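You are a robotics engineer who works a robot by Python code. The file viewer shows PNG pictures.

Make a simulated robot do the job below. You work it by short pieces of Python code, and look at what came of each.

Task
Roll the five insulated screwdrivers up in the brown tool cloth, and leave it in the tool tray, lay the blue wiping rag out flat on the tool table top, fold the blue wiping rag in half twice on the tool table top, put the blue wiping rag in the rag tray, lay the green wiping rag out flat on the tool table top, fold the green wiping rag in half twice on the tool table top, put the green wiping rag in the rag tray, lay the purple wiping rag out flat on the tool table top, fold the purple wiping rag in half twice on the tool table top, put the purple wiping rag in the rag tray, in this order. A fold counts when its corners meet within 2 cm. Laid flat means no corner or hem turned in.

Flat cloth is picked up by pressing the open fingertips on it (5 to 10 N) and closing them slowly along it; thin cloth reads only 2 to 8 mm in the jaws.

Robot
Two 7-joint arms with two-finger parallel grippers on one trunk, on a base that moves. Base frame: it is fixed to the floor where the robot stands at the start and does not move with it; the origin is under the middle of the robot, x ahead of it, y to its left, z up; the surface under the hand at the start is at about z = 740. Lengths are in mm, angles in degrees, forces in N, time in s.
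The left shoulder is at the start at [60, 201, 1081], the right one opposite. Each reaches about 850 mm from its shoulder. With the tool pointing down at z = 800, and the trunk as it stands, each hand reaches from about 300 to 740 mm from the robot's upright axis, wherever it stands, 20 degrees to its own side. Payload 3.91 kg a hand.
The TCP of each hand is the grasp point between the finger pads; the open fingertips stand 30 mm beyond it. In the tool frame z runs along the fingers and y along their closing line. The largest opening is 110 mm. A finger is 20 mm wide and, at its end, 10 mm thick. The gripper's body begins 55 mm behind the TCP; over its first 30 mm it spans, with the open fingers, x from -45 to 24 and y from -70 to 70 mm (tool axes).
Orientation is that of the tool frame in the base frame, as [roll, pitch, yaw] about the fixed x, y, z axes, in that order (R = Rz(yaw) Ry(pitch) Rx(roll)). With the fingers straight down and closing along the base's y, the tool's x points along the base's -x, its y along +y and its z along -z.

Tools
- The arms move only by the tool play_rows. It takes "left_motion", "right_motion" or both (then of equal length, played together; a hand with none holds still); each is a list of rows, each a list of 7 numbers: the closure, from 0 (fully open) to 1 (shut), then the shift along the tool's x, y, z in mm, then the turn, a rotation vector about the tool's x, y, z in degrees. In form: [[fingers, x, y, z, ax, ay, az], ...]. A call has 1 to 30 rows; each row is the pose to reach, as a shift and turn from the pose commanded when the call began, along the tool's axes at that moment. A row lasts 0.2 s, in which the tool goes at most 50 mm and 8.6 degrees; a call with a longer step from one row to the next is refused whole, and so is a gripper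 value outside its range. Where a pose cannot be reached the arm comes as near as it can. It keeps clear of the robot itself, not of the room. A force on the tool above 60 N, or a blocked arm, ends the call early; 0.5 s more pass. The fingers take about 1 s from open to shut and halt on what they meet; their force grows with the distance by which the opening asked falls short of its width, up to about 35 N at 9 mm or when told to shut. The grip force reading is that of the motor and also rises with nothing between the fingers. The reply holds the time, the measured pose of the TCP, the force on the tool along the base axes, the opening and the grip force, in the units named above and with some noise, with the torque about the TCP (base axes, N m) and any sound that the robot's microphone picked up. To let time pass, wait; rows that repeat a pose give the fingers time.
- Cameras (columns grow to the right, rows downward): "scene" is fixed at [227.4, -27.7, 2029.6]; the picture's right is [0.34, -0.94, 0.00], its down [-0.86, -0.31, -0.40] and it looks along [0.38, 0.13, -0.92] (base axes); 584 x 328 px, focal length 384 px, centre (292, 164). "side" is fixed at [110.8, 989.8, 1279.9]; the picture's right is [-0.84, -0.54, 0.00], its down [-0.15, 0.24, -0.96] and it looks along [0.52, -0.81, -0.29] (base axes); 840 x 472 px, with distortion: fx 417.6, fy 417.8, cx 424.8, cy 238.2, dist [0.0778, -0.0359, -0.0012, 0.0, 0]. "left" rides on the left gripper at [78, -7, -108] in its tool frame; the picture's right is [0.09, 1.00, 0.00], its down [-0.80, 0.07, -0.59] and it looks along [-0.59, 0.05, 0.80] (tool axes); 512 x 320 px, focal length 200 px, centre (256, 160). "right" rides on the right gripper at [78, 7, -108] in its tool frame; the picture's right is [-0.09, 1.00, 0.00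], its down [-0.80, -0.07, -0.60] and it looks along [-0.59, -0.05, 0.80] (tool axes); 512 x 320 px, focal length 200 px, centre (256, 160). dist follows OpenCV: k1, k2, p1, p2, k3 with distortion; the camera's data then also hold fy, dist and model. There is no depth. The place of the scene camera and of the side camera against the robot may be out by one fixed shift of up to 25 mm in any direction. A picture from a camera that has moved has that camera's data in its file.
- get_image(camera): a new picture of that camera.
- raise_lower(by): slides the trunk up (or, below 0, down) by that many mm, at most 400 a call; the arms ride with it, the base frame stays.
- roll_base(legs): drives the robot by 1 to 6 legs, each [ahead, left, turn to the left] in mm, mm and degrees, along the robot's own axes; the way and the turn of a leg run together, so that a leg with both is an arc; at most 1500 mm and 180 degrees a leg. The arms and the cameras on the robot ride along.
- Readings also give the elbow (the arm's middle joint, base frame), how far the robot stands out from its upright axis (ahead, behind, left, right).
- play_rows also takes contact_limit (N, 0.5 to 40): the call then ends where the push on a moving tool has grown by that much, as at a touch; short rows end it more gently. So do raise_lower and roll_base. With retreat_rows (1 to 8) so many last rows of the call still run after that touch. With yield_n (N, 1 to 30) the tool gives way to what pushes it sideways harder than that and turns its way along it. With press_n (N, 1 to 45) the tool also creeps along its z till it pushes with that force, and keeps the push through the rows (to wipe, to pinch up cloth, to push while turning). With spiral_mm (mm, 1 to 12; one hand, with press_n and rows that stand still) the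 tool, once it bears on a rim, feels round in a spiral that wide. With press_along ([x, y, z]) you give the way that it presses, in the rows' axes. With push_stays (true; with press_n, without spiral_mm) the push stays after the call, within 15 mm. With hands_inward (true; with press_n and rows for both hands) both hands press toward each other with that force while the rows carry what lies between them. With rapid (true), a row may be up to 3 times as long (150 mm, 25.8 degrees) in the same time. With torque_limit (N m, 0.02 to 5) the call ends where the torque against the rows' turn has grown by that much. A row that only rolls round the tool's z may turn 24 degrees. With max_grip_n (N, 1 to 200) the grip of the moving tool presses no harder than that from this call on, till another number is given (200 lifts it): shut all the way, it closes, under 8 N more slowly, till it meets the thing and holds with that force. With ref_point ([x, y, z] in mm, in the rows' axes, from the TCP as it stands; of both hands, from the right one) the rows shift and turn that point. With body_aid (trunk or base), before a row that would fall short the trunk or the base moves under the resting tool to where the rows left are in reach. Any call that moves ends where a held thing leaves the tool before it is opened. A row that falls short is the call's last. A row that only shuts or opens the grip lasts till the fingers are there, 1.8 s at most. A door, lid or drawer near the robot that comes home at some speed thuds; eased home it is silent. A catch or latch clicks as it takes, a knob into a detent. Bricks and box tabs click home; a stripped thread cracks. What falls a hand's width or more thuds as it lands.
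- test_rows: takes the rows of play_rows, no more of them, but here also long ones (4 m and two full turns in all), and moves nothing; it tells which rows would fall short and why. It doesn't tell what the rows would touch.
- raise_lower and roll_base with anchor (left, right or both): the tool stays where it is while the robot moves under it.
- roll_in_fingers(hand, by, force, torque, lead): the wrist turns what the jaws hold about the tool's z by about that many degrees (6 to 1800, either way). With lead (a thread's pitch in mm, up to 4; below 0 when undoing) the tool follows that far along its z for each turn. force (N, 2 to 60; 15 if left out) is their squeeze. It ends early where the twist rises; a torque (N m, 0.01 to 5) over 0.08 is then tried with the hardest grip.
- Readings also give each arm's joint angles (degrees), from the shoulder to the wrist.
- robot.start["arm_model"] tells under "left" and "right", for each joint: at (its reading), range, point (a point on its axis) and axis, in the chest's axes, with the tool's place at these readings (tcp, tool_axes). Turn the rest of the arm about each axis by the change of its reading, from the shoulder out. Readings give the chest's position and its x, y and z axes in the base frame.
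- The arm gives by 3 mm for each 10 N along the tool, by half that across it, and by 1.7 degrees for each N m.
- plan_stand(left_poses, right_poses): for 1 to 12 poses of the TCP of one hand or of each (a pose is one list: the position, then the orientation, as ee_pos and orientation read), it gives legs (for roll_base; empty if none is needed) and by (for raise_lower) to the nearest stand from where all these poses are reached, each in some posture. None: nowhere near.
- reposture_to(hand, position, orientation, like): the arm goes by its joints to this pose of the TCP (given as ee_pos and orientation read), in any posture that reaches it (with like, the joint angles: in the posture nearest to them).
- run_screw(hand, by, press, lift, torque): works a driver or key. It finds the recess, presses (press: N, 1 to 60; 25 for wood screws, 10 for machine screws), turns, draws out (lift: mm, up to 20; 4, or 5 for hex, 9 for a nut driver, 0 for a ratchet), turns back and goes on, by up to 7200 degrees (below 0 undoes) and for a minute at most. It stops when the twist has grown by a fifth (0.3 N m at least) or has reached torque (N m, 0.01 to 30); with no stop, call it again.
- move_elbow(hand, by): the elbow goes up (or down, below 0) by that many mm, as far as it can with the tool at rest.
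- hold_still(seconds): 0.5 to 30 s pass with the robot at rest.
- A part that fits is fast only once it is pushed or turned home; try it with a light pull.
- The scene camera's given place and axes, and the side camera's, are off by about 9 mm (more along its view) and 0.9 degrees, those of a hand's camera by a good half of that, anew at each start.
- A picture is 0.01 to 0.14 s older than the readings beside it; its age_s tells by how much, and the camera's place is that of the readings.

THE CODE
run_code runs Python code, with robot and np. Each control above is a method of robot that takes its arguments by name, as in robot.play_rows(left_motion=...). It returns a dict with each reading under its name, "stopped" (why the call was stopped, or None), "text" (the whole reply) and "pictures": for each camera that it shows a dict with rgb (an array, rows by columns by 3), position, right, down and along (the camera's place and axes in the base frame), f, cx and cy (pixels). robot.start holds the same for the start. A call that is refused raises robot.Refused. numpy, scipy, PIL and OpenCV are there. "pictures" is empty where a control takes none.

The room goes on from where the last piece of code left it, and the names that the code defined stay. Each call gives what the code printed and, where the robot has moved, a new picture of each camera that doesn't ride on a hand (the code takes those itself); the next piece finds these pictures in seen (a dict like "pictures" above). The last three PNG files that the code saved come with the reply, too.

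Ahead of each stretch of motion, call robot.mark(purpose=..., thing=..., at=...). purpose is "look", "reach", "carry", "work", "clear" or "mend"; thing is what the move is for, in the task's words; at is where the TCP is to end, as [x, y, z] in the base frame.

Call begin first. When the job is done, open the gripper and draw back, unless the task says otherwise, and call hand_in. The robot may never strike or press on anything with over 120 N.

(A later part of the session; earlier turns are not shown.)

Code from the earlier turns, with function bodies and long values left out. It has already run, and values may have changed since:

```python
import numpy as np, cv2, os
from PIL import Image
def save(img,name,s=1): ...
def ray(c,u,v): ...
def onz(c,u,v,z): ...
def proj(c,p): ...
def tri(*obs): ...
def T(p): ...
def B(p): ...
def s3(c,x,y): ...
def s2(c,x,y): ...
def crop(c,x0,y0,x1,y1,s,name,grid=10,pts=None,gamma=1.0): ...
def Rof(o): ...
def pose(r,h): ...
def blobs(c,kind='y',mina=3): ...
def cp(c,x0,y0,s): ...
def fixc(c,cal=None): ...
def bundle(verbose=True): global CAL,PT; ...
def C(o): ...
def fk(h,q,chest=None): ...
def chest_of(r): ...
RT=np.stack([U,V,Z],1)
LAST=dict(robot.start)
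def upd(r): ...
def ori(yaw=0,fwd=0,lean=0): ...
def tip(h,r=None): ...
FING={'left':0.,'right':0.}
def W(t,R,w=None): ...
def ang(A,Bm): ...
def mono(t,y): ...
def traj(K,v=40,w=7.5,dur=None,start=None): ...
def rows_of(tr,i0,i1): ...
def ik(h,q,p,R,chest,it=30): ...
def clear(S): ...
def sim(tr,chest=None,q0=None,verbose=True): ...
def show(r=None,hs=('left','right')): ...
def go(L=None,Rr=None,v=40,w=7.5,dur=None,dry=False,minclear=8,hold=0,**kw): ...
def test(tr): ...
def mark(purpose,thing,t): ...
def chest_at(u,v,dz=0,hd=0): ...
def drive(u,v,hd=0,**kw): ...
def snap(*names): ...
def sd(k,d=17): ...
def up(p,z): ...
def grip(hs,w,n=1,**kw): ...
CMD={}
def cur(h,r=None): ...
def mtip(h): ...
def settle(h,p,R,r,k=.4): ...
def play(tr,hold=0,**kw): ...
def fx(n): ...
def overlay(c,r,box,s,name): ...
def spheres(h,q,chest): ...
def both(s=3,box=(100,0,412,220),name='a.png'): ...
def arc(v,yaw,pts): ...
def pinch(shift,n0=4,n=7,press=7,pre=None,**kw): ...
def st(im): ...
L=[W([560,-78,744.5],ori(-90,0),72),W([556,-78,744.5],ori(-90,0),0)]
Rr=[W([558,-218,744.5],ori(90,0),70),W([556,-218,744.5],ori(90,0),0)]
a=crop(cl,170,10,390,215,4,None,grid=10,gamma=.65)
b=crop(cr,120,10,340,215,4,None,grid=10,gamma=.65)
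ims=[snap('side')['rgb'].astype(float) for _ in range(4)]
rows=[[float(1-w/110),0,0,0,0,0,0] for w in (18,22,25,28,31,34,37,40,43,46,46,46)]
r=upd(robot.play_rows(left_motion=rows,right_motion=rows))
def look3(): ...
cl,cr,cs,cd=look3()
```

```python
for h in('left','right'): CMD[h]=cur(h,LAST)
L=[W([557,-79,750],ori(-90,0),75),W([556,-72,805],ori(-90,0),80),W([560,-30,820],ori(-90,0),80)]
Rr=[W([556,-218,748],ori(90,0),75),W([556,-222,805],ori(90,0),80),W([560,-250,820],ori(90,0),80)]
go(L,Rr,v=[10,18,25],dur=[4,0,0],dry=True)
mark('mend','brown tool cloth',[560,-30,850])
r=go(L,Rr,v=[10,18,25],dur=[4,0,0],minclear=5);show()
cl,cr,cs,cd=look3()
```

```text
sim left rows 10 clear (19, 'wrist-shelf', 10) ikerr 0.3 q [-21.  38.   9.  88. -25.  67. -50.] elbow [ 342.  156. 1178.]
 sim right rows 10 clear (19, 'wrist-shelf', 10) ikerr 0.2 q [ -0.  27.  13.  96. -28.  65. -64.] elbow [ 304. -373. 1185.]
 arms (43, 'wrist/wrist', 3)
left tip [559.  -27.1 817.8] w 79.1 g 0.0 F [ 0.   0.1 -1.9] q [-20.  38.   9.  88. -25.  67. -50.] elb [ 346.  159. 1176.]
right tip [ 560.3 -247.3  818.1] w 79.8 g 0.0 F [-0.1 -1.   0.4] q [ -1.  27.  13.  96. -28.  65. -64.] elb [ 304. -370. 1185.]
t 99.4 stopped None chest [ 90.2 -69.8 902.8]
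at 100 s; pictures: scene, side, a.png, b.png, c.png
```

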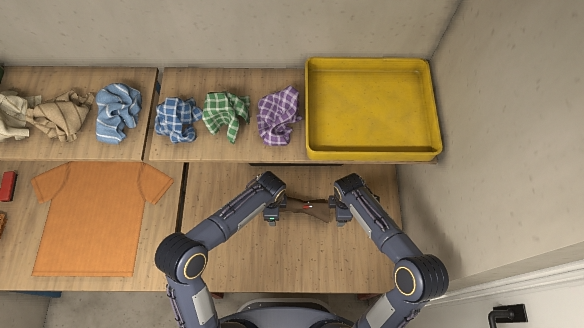

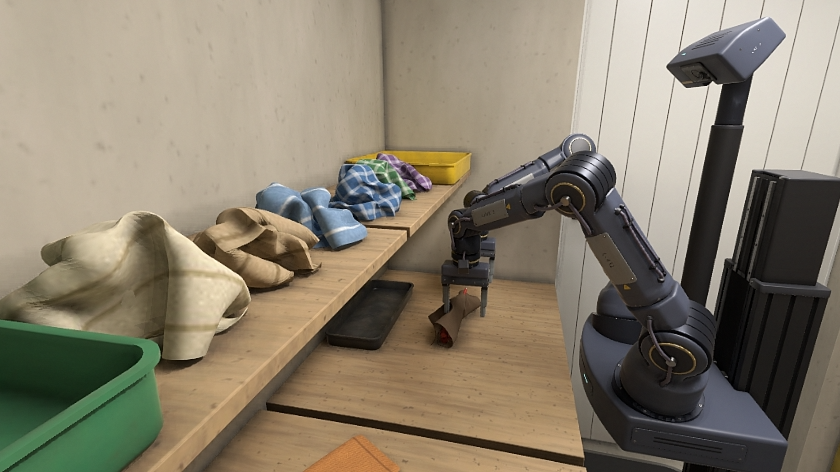

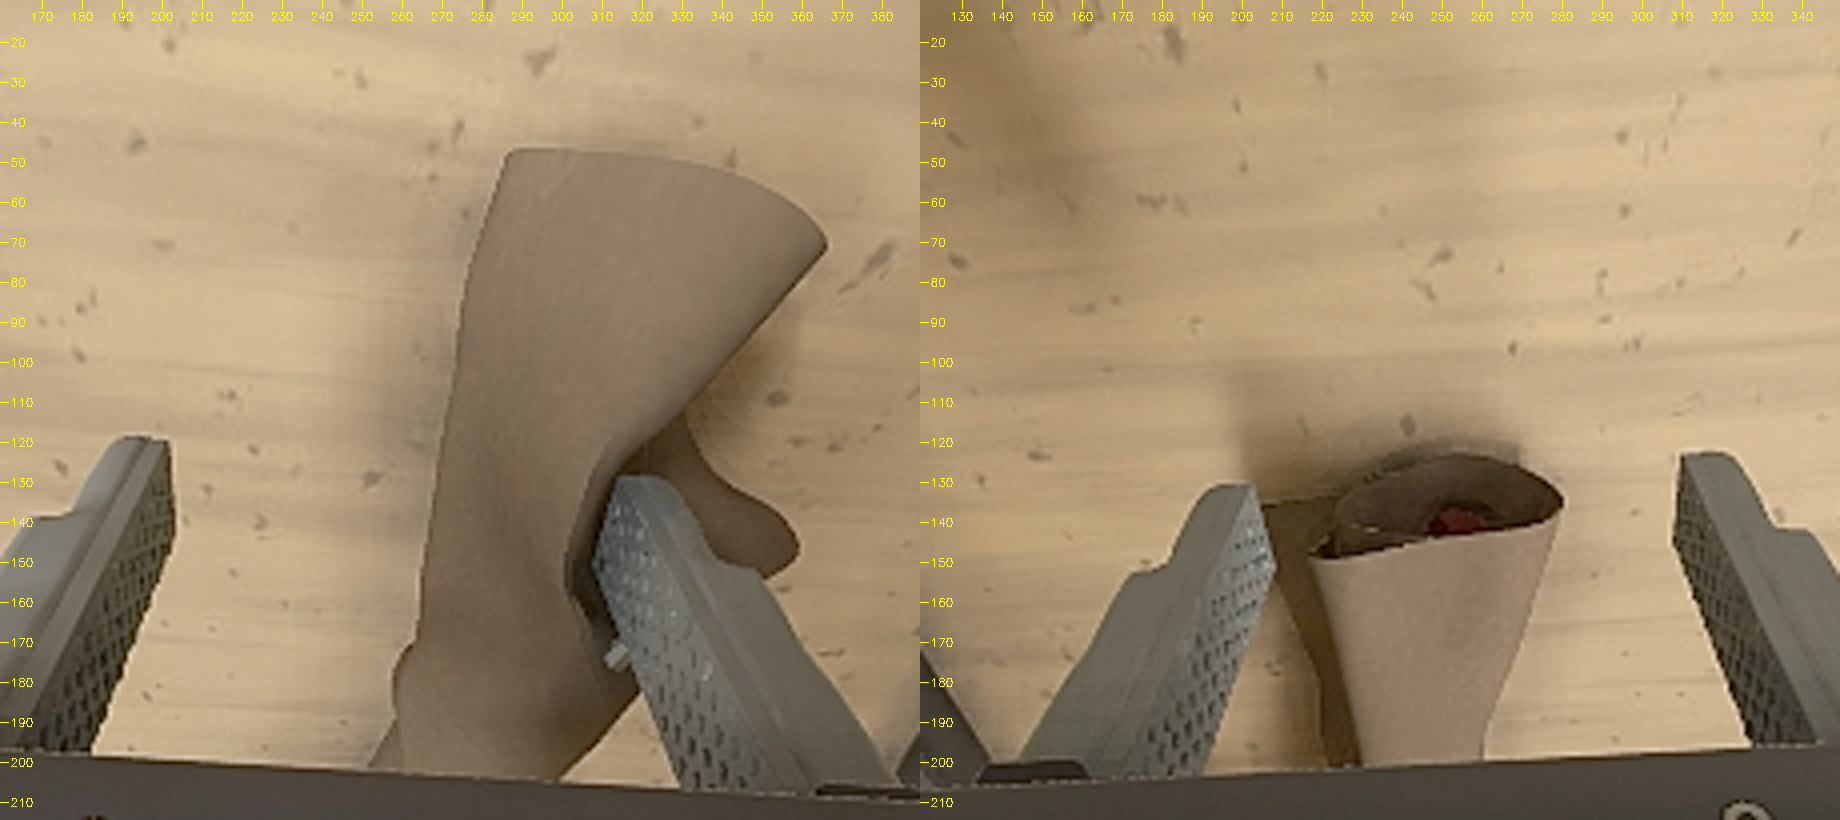

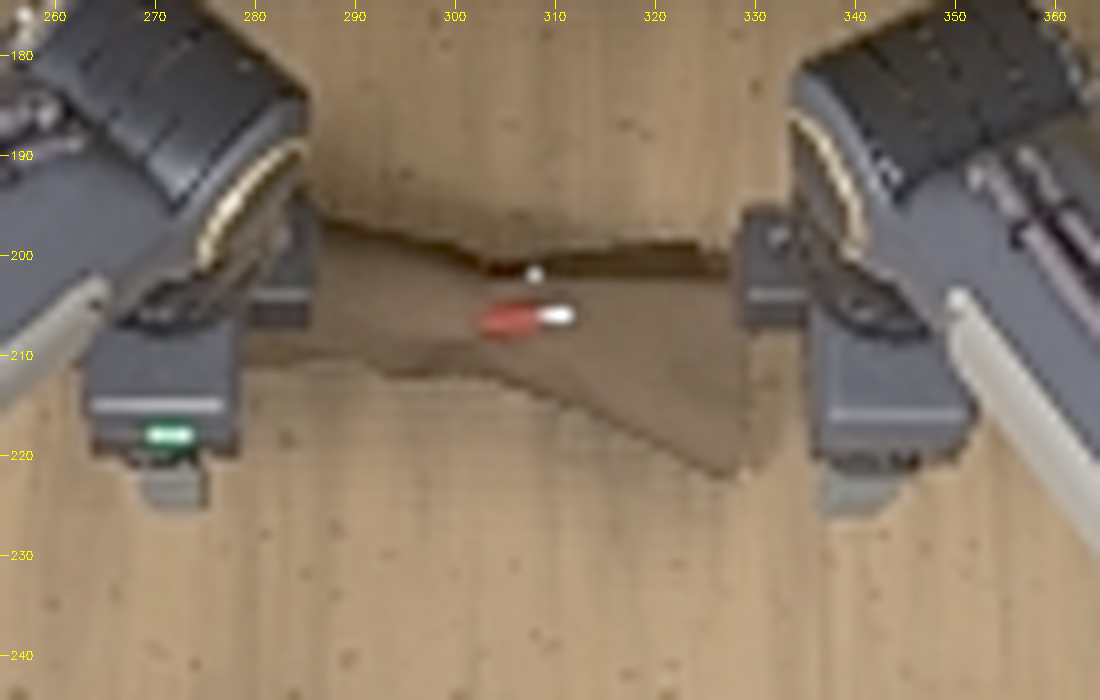

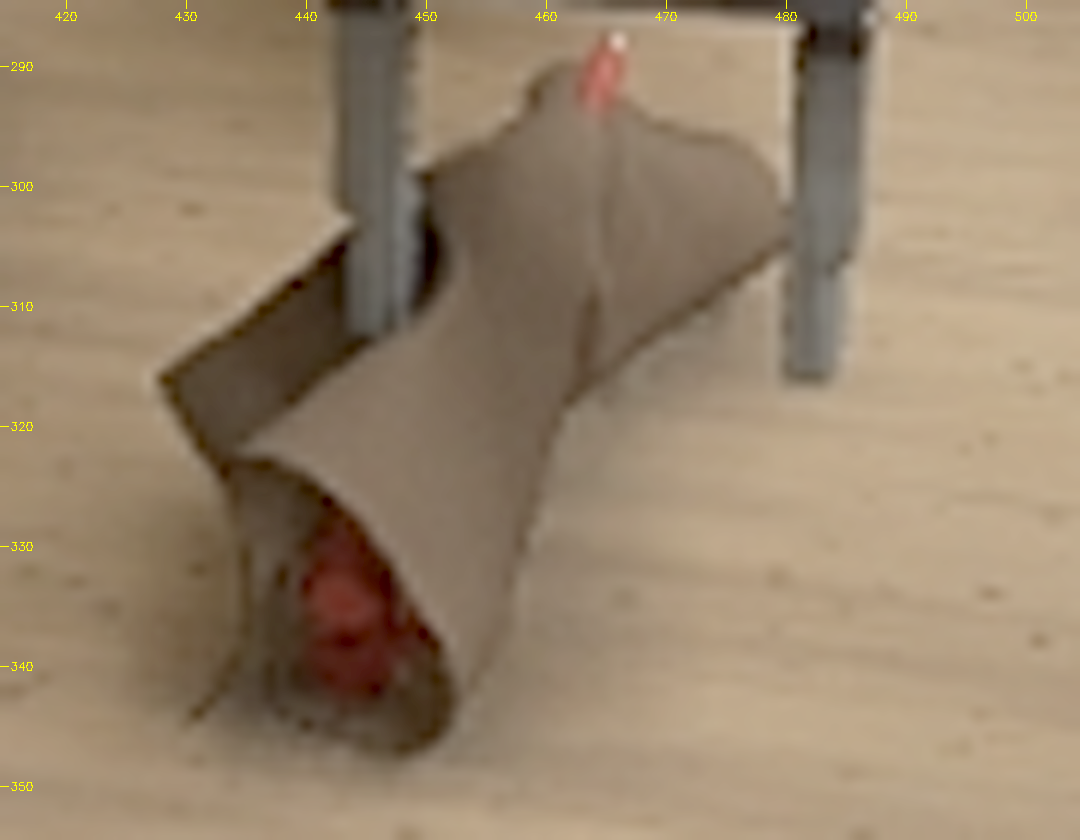

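```python
cl,cr,cs,cd=snap('left','right','scene','side')
crop(cl,250,90,400,215,9,'a.png',gamma=.6)
crop(cr,0,0,512,230,3,'b.png',gamma=.7,grid=20)
crop(cd,400,250,520,370,9,'c.png',gamma=.6)
p,e=tri((cs,311,206),(cd,466,288));print('tip',T(p),e)
p,e=tri((cs,308,202),(cd,460,291));print('tip2',T(p),e)
print([T(onz(cd,x,y,742)) for x,y in[(447,347),(430,344),(478,304)]])
show()
```

```text
tip [ 571.5 -152.9  830.5] [0.9, 0.9]
tip2 [ 586.8 -143.4  824. ] [1.2, 1.2]
[array([591.4,  15. , 742. ]), array([634.9,  11.5, 742. ]), array([ 544.4, -246.6,  742. ])]
left tip [559.  -27.1 817.8] w 79.1 g 0.0 F [ 0.   0.1 -1.9] q [-20.  38.   9.  88. -25.  67. -50.] elb [ 346.  159. 1176.]
right tip [ 560.3 -247.3  818.1] w 79.8 g 0.0 F [-0.1 -1.   0.4] q [ -1.  27.  13.  96. -28.  65. -64.] elb [ 304. -370. 1185.]
t 99.4 stopped None chest [ 90.2 -69.8 902.8]
at 100 s; pictures: a.png, b.png, c.png
```

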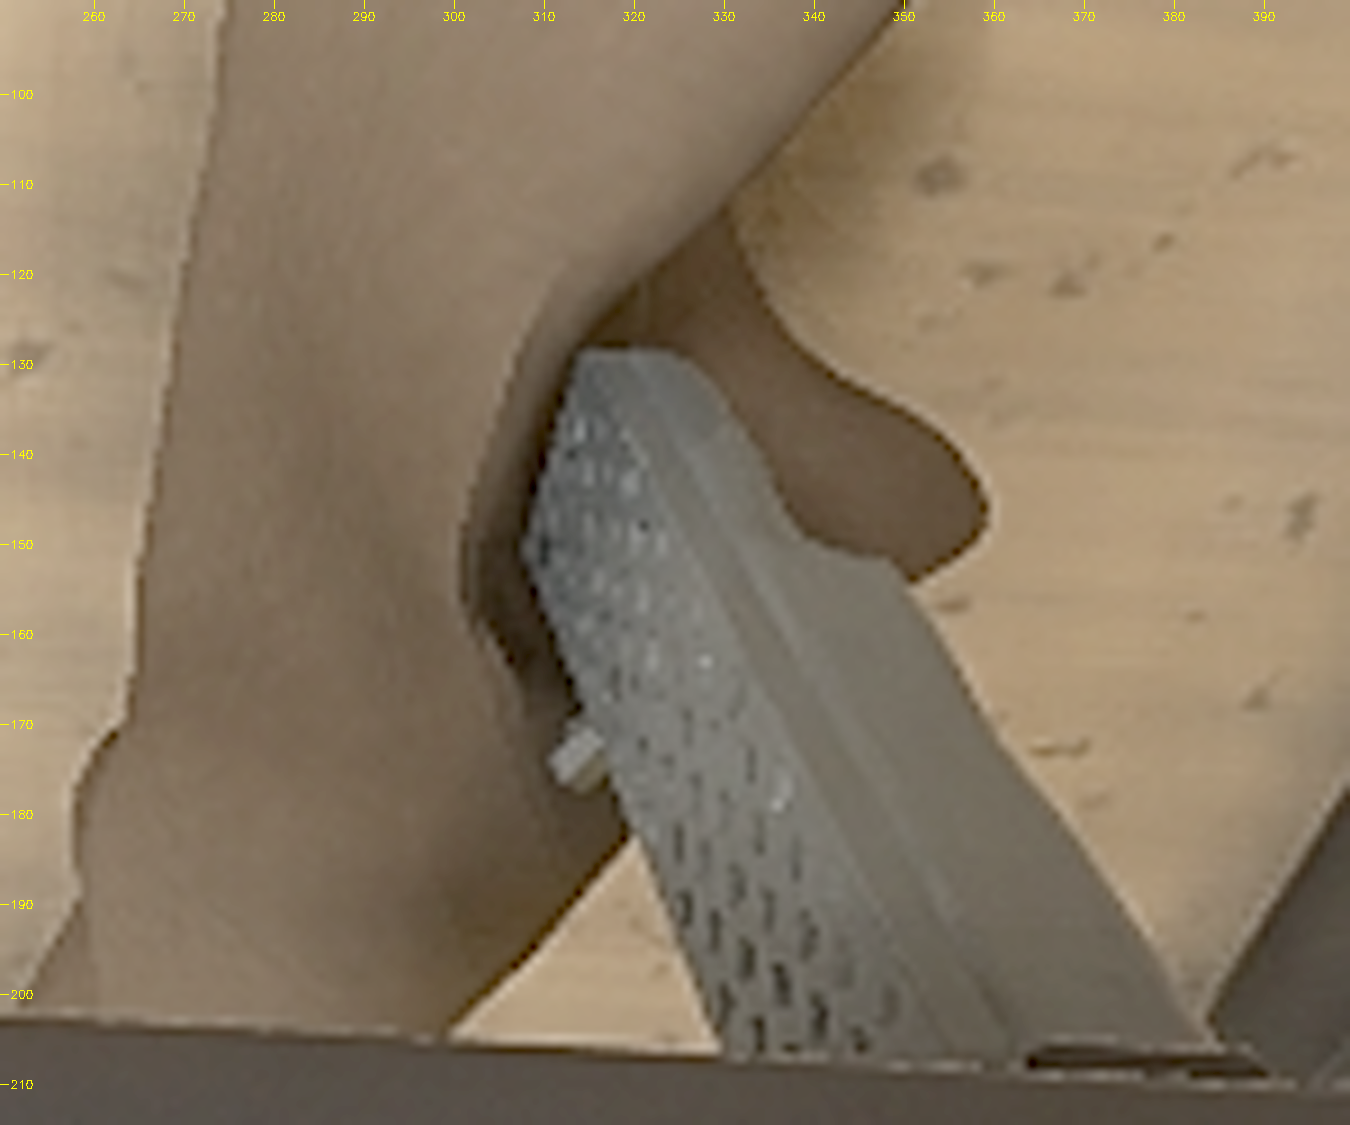

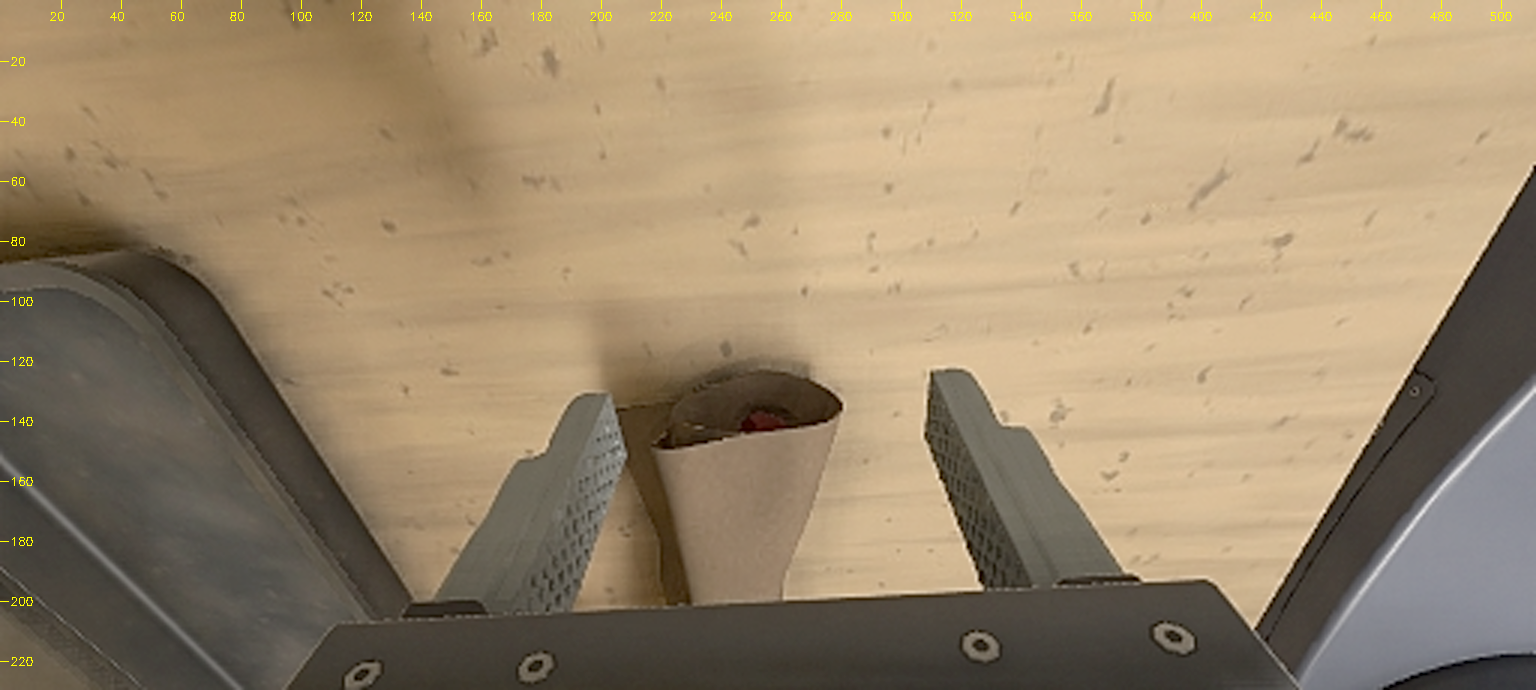

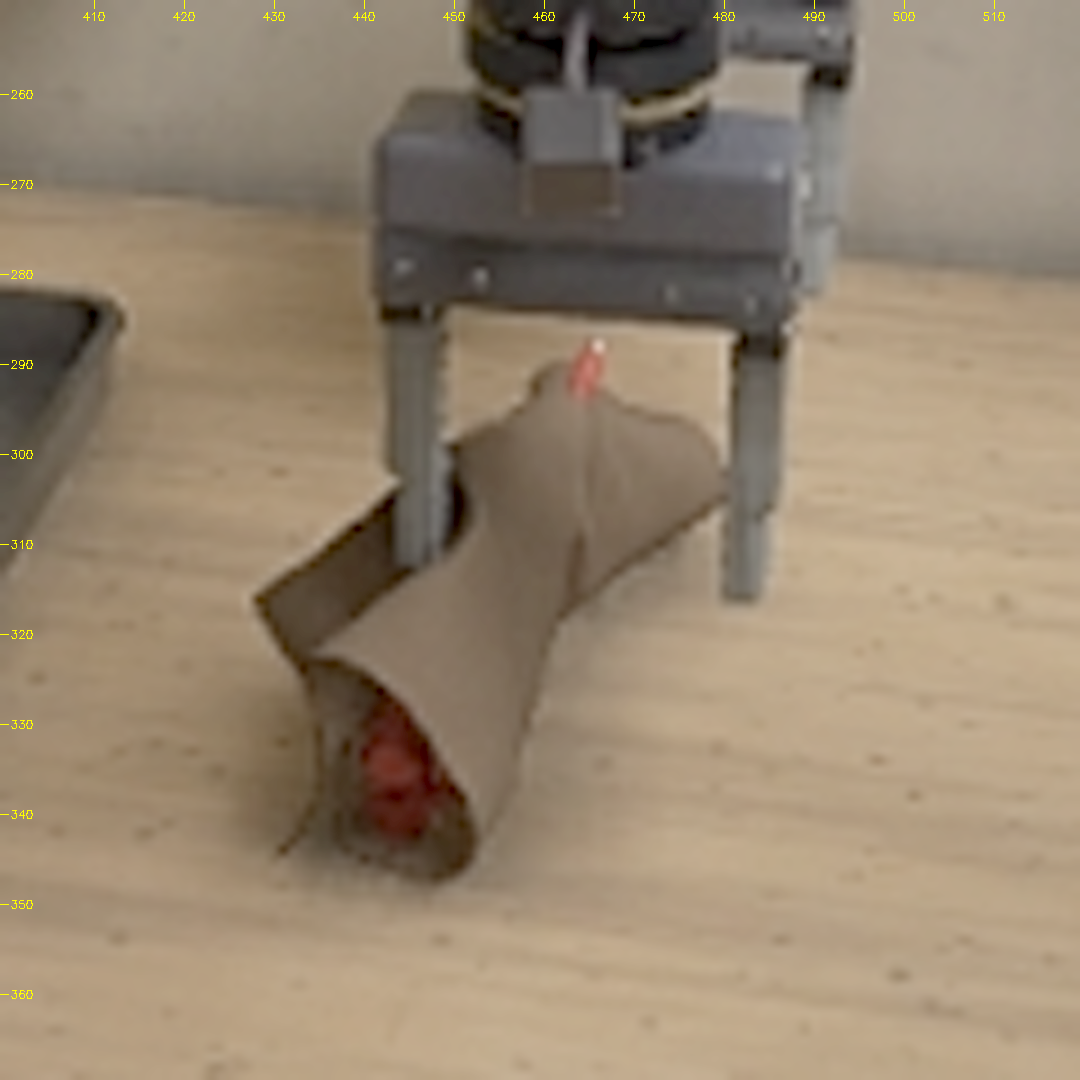

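```python
for h in('left','right'): CMD[h]=cur(h,LAST)
L=[W([568,-20,795],ori(-90,0)),W([577,-15,765],ori(-90,0))]
mark('mend','brown tool cloth',[577,-15,795])
r=go(L,v=7,contact_limit=6,minclear=5);show()
cl,cr,cs,cd=look3()
```

```text
left tip [578.1 -16.8 764.2] w 79.1 g 0.1 F [-0.4 -0.8  0.8] q [-17.  43.   7.  89. -28.  59. -51.] elb [ 367.  154. 1160.]
right tip [ 560.2 -247.3  817.9] w 79.8 g 0.1 F [-0.2 -0.  -0.7] q [ -1.  27.  12.  96. -28.  65. -64.] elb [ 304. -370. 1185.]
t 102.6 stopped None chest [ 90.2 -69.8 902.8]
at 103 s; pictures: scene, side, a.png, b.png, c.png
```

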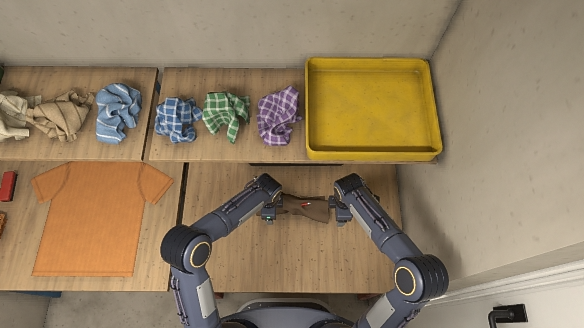

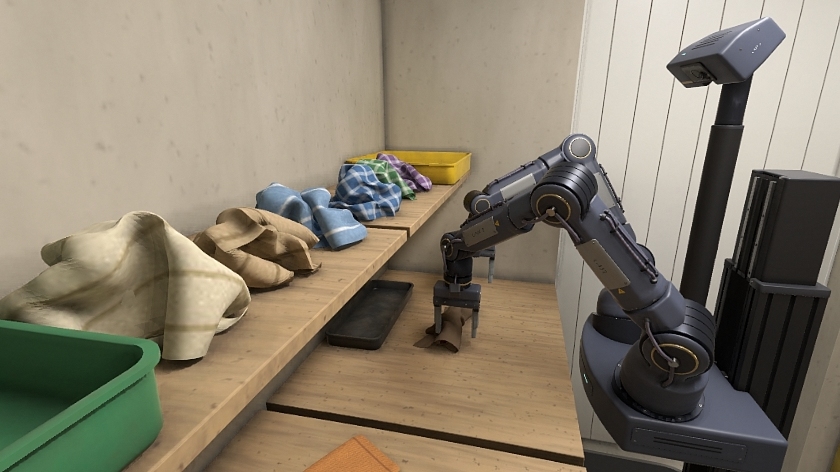

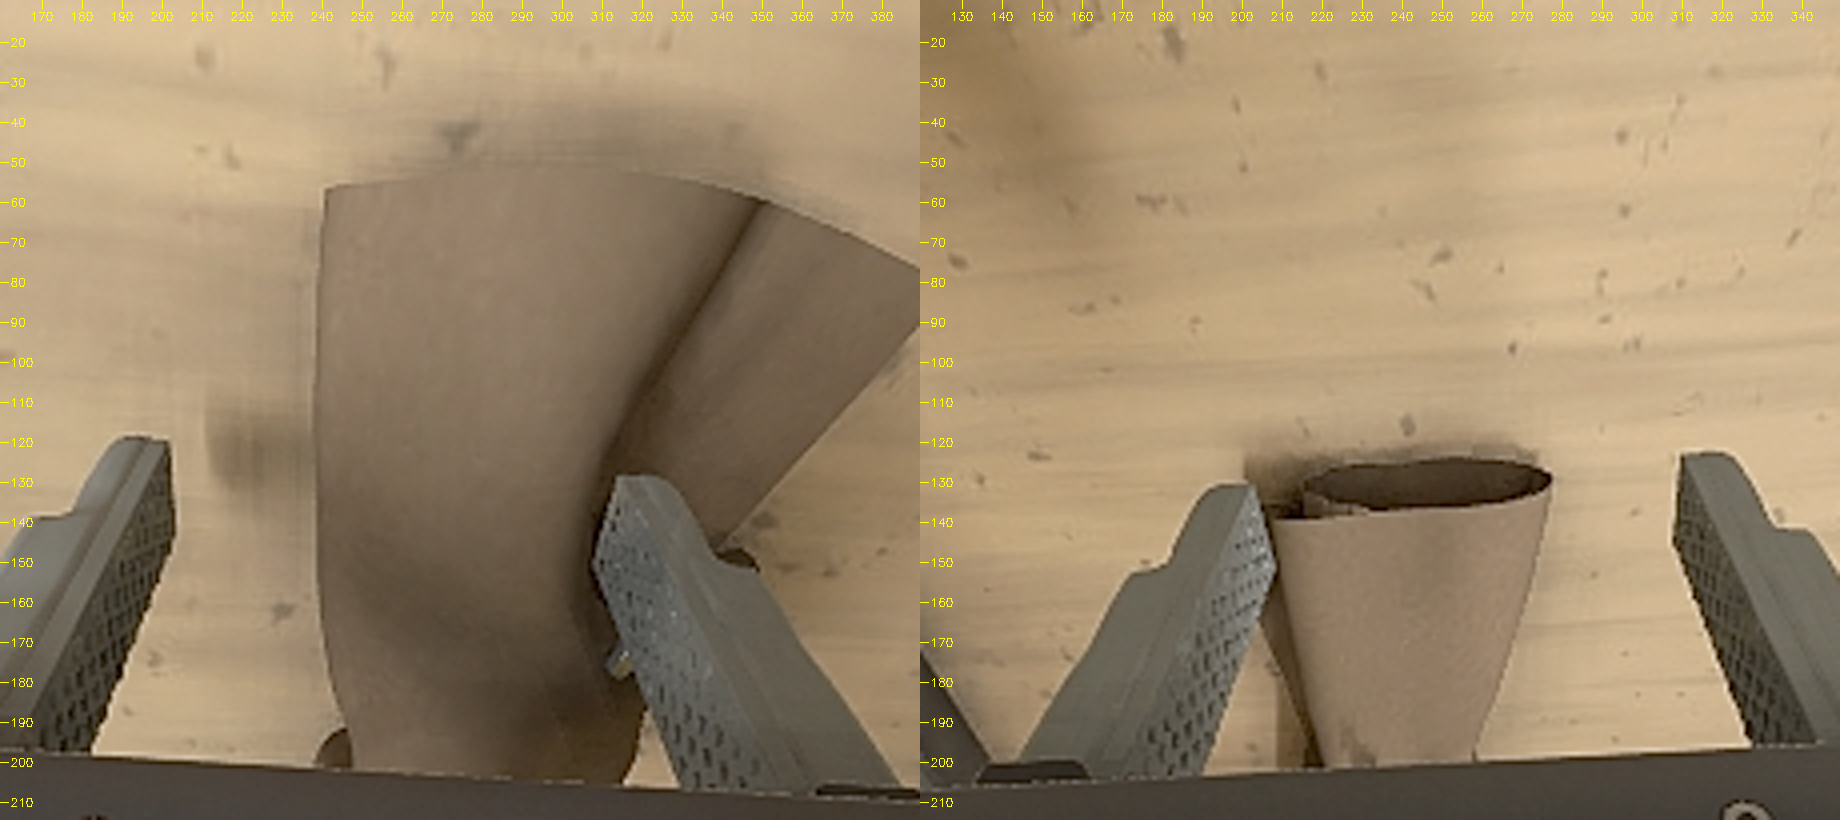

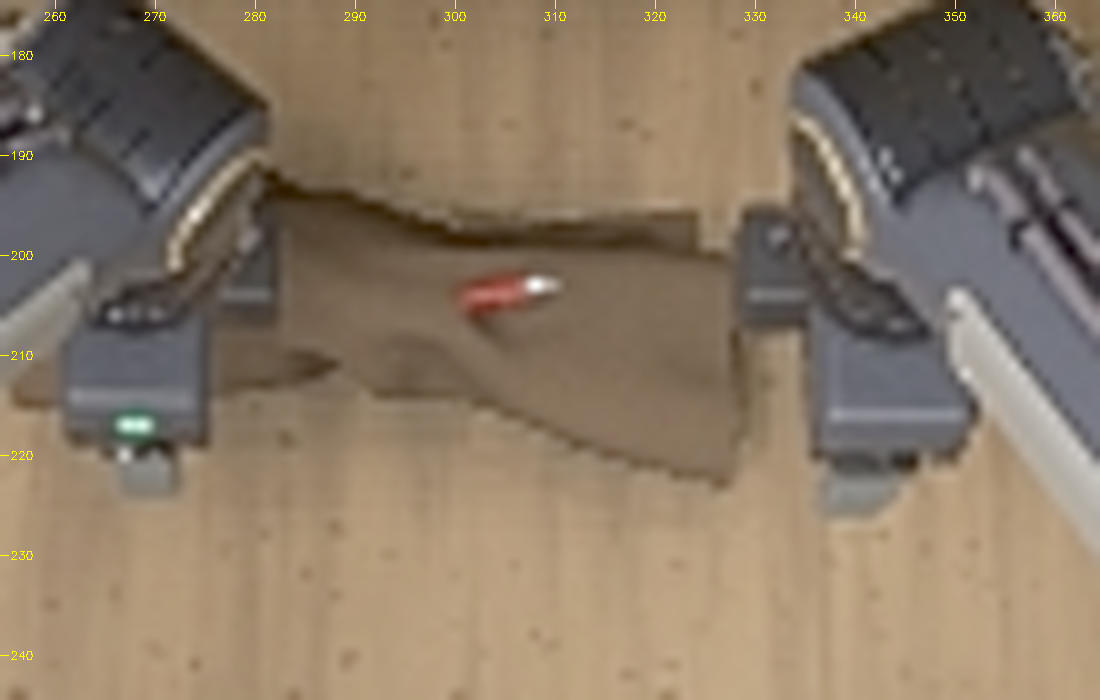

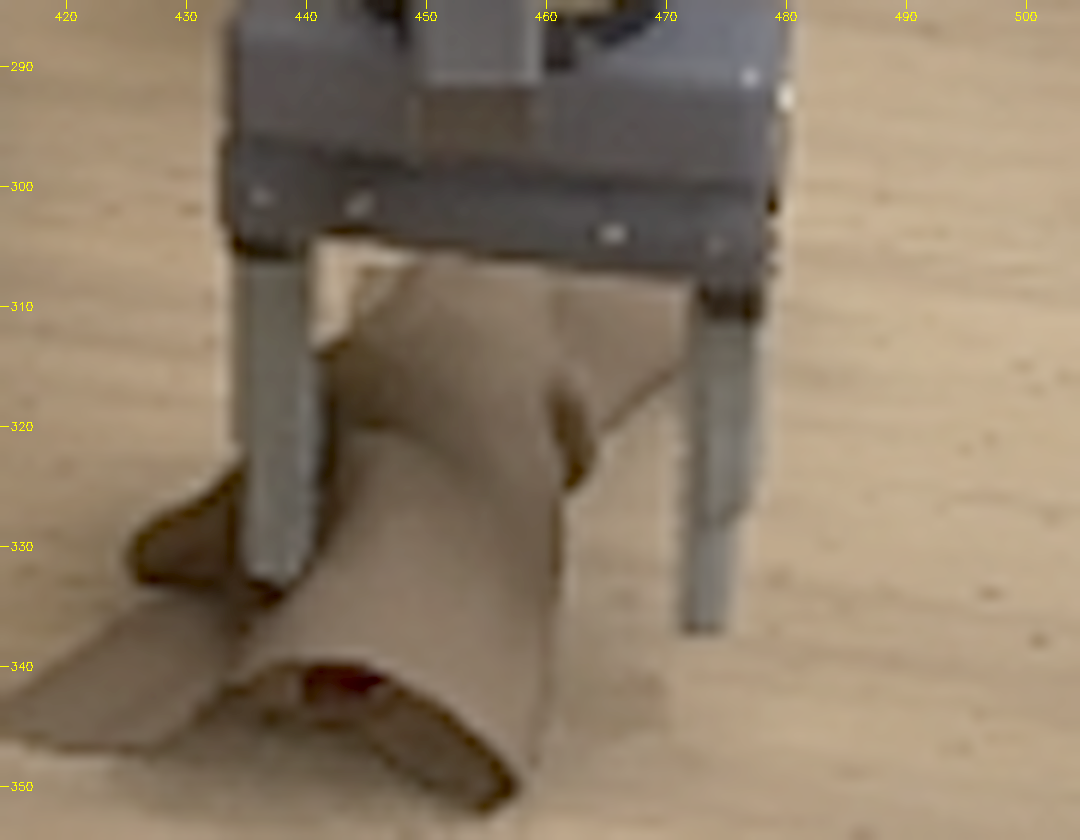

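```python
print([T(onz(cs,x,y,755)) for x,y in[(314,199),(314,219.5),(314,196)]],T(onz(cs,310,203,790)))
Rr=[W([578,-176,800],ori(90,0),88),W([578,-174,746],ori(90,0),88)]
go(None,Rr,v=[25,12],dry=True)
mark('mend','brown tool cloth',[578,-174,776])
r=go(None,Rr,v=[25,12],minclear=5);show()
c=snap('right')
r=grip('right',0,n=2,max_grip_n=8);show()
cl,cr,cs,cd=look3()
```

```text
[array([ 621.2, -167.5,  755. ]), array([ 547.4, -166.6,  755. ]), array([ 632.3, -167.7,  755. ])] [ 595.4 -151.7  790. ]
 sim right rows 9 clear (18, 'wrist-shelf', 2) ikerr 0.3 q [ -7.  41.  11.  94. -32.  57. -53.] elbow [ 370. -332. 1152.]
 arms (62, 'wrist/wrist', 7)
left tip [578.3 -16.7 764.6] w 79.1 g 0.1 F [-0.2 -0.6 -0.4] q [-17.  43.   7.  89. -28.  59. -51.] elb [ 367.  154. 1160.]
right tip [ 579.8 -177.1  747.4] w 87.7 g 0.0 F [-0.3 -0.1 -0.3] q [ -7.  40.  11.  94. -32.  57. -53.] elb [ 368. -327. 1152.]
t 105.4 stopped None chest [ 90.3 -69.7 902.8]
left tip [578.1 -16.8 764.5] w 79.0 g 0.1 F [-1.7 -1.   0.6] q [-17.  43.   8.  89. -28.  59. -51.] elb [ 367.  154. 1160.]
right tip [ 579.9 -177.1  747.5] w 37.2 g 1.0 F [1.1 0.5 0.7] q [ -7.  40.  11.  94. -32.  57. -53.] elb [ 368. -327. 1152.]
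t 109.2 stopped None chest [ 90.3 -69.7 902.8]
at 111 s; pictures: scene, side, a.png, b.png, c.png
```

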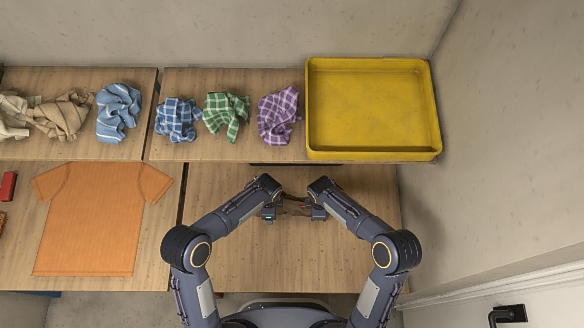

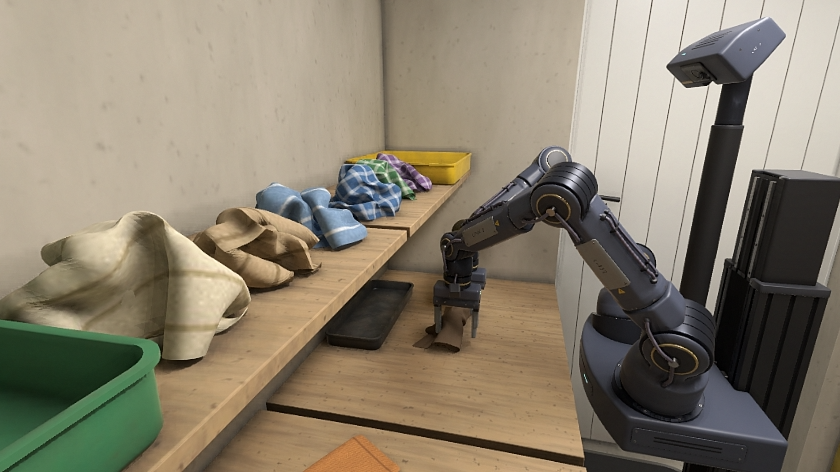

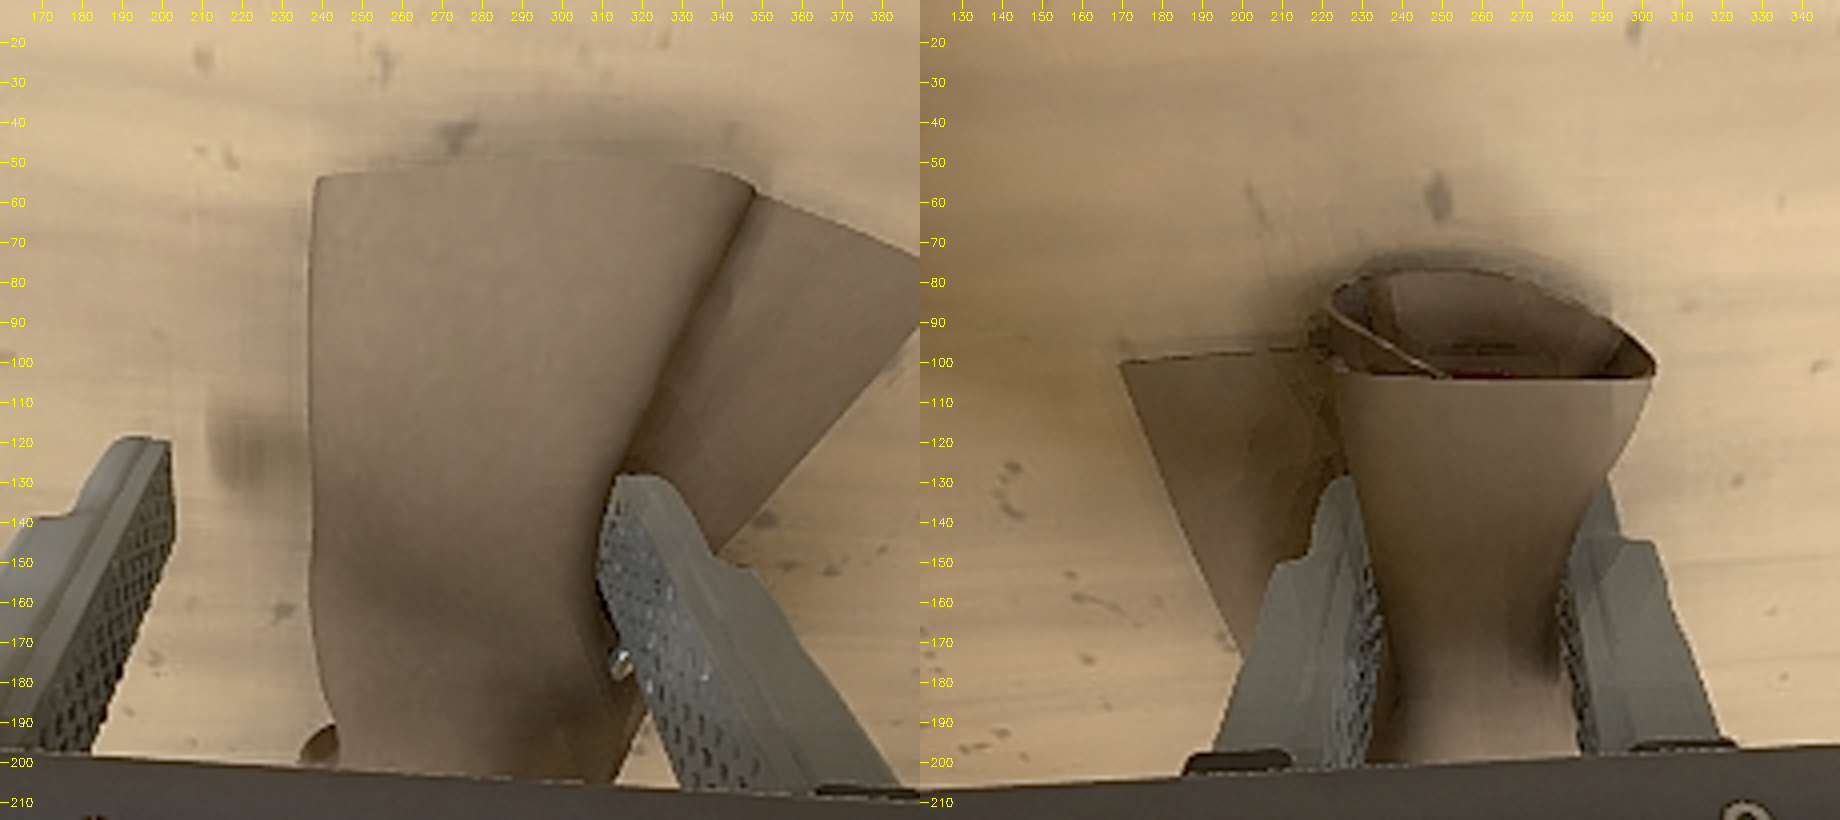

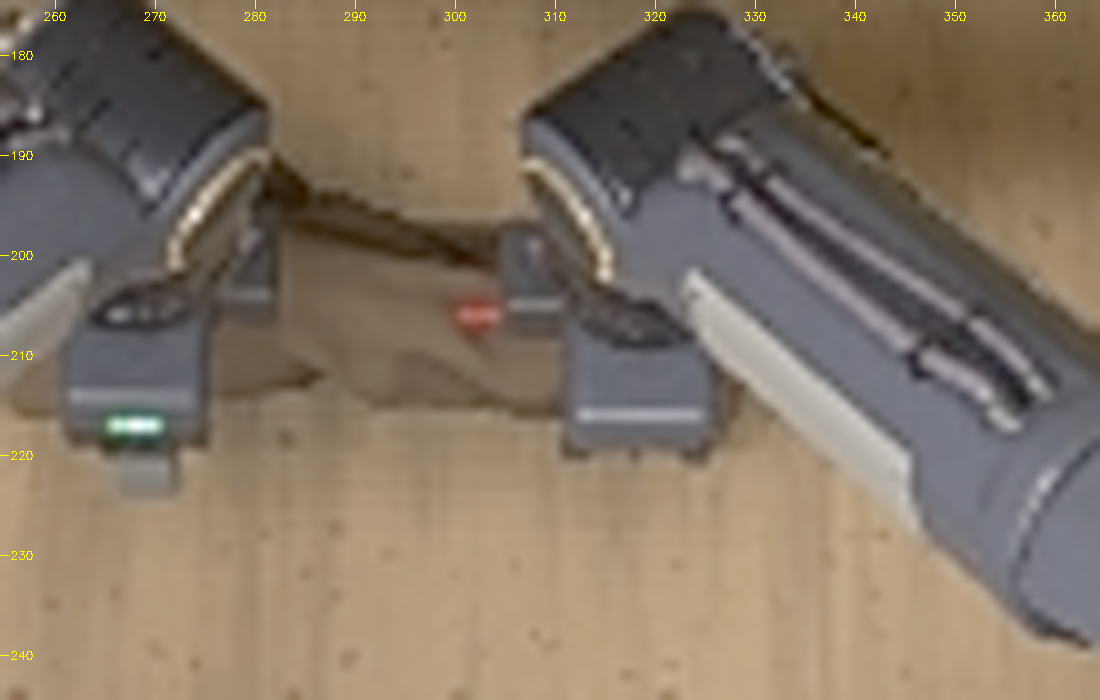

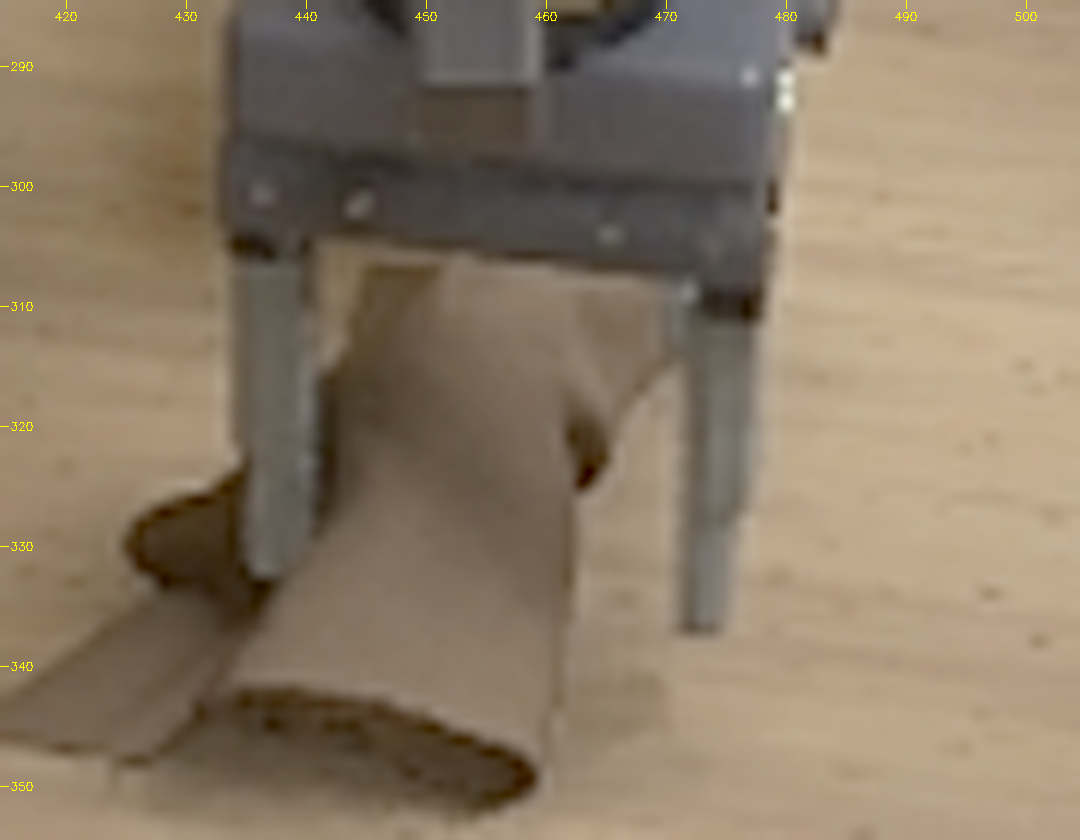

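```python
r=robot.get_image(camera='right');print({k:v for k,v in r.items() if 'right' in k or k=='time'})
tl=tip('left')
mark('mend','brown tool cloth',tl+[6,30,35])
r=go([W(tl+[6,30,5],ori(-90,0))],v=5,contact_limit=14,minclear=5);show()
cl,cr,cs,cd=look3()
```

```text
{}
left tip [583.1  12.3 769.3] w 78.7 g 0.1 F [-1.1 -5.5 -2.4] q [-14.  41.   8.  90. -28.  60. -55.] elb [ 364.  169. 1162.]
right tip [ 580.7 -175.4  747.7] w 27.1 g 6.4 F [1.7 5.4 0.4] q [ -7.  40.  11.  94. -32.  57. -53.] elb [ 366. -331. 1154.]
t 112.8 stopped None chest [ 90.4 -69.7 902.8]
at 113 s; pictures: scene, side, a.png, b.png, c.png
```

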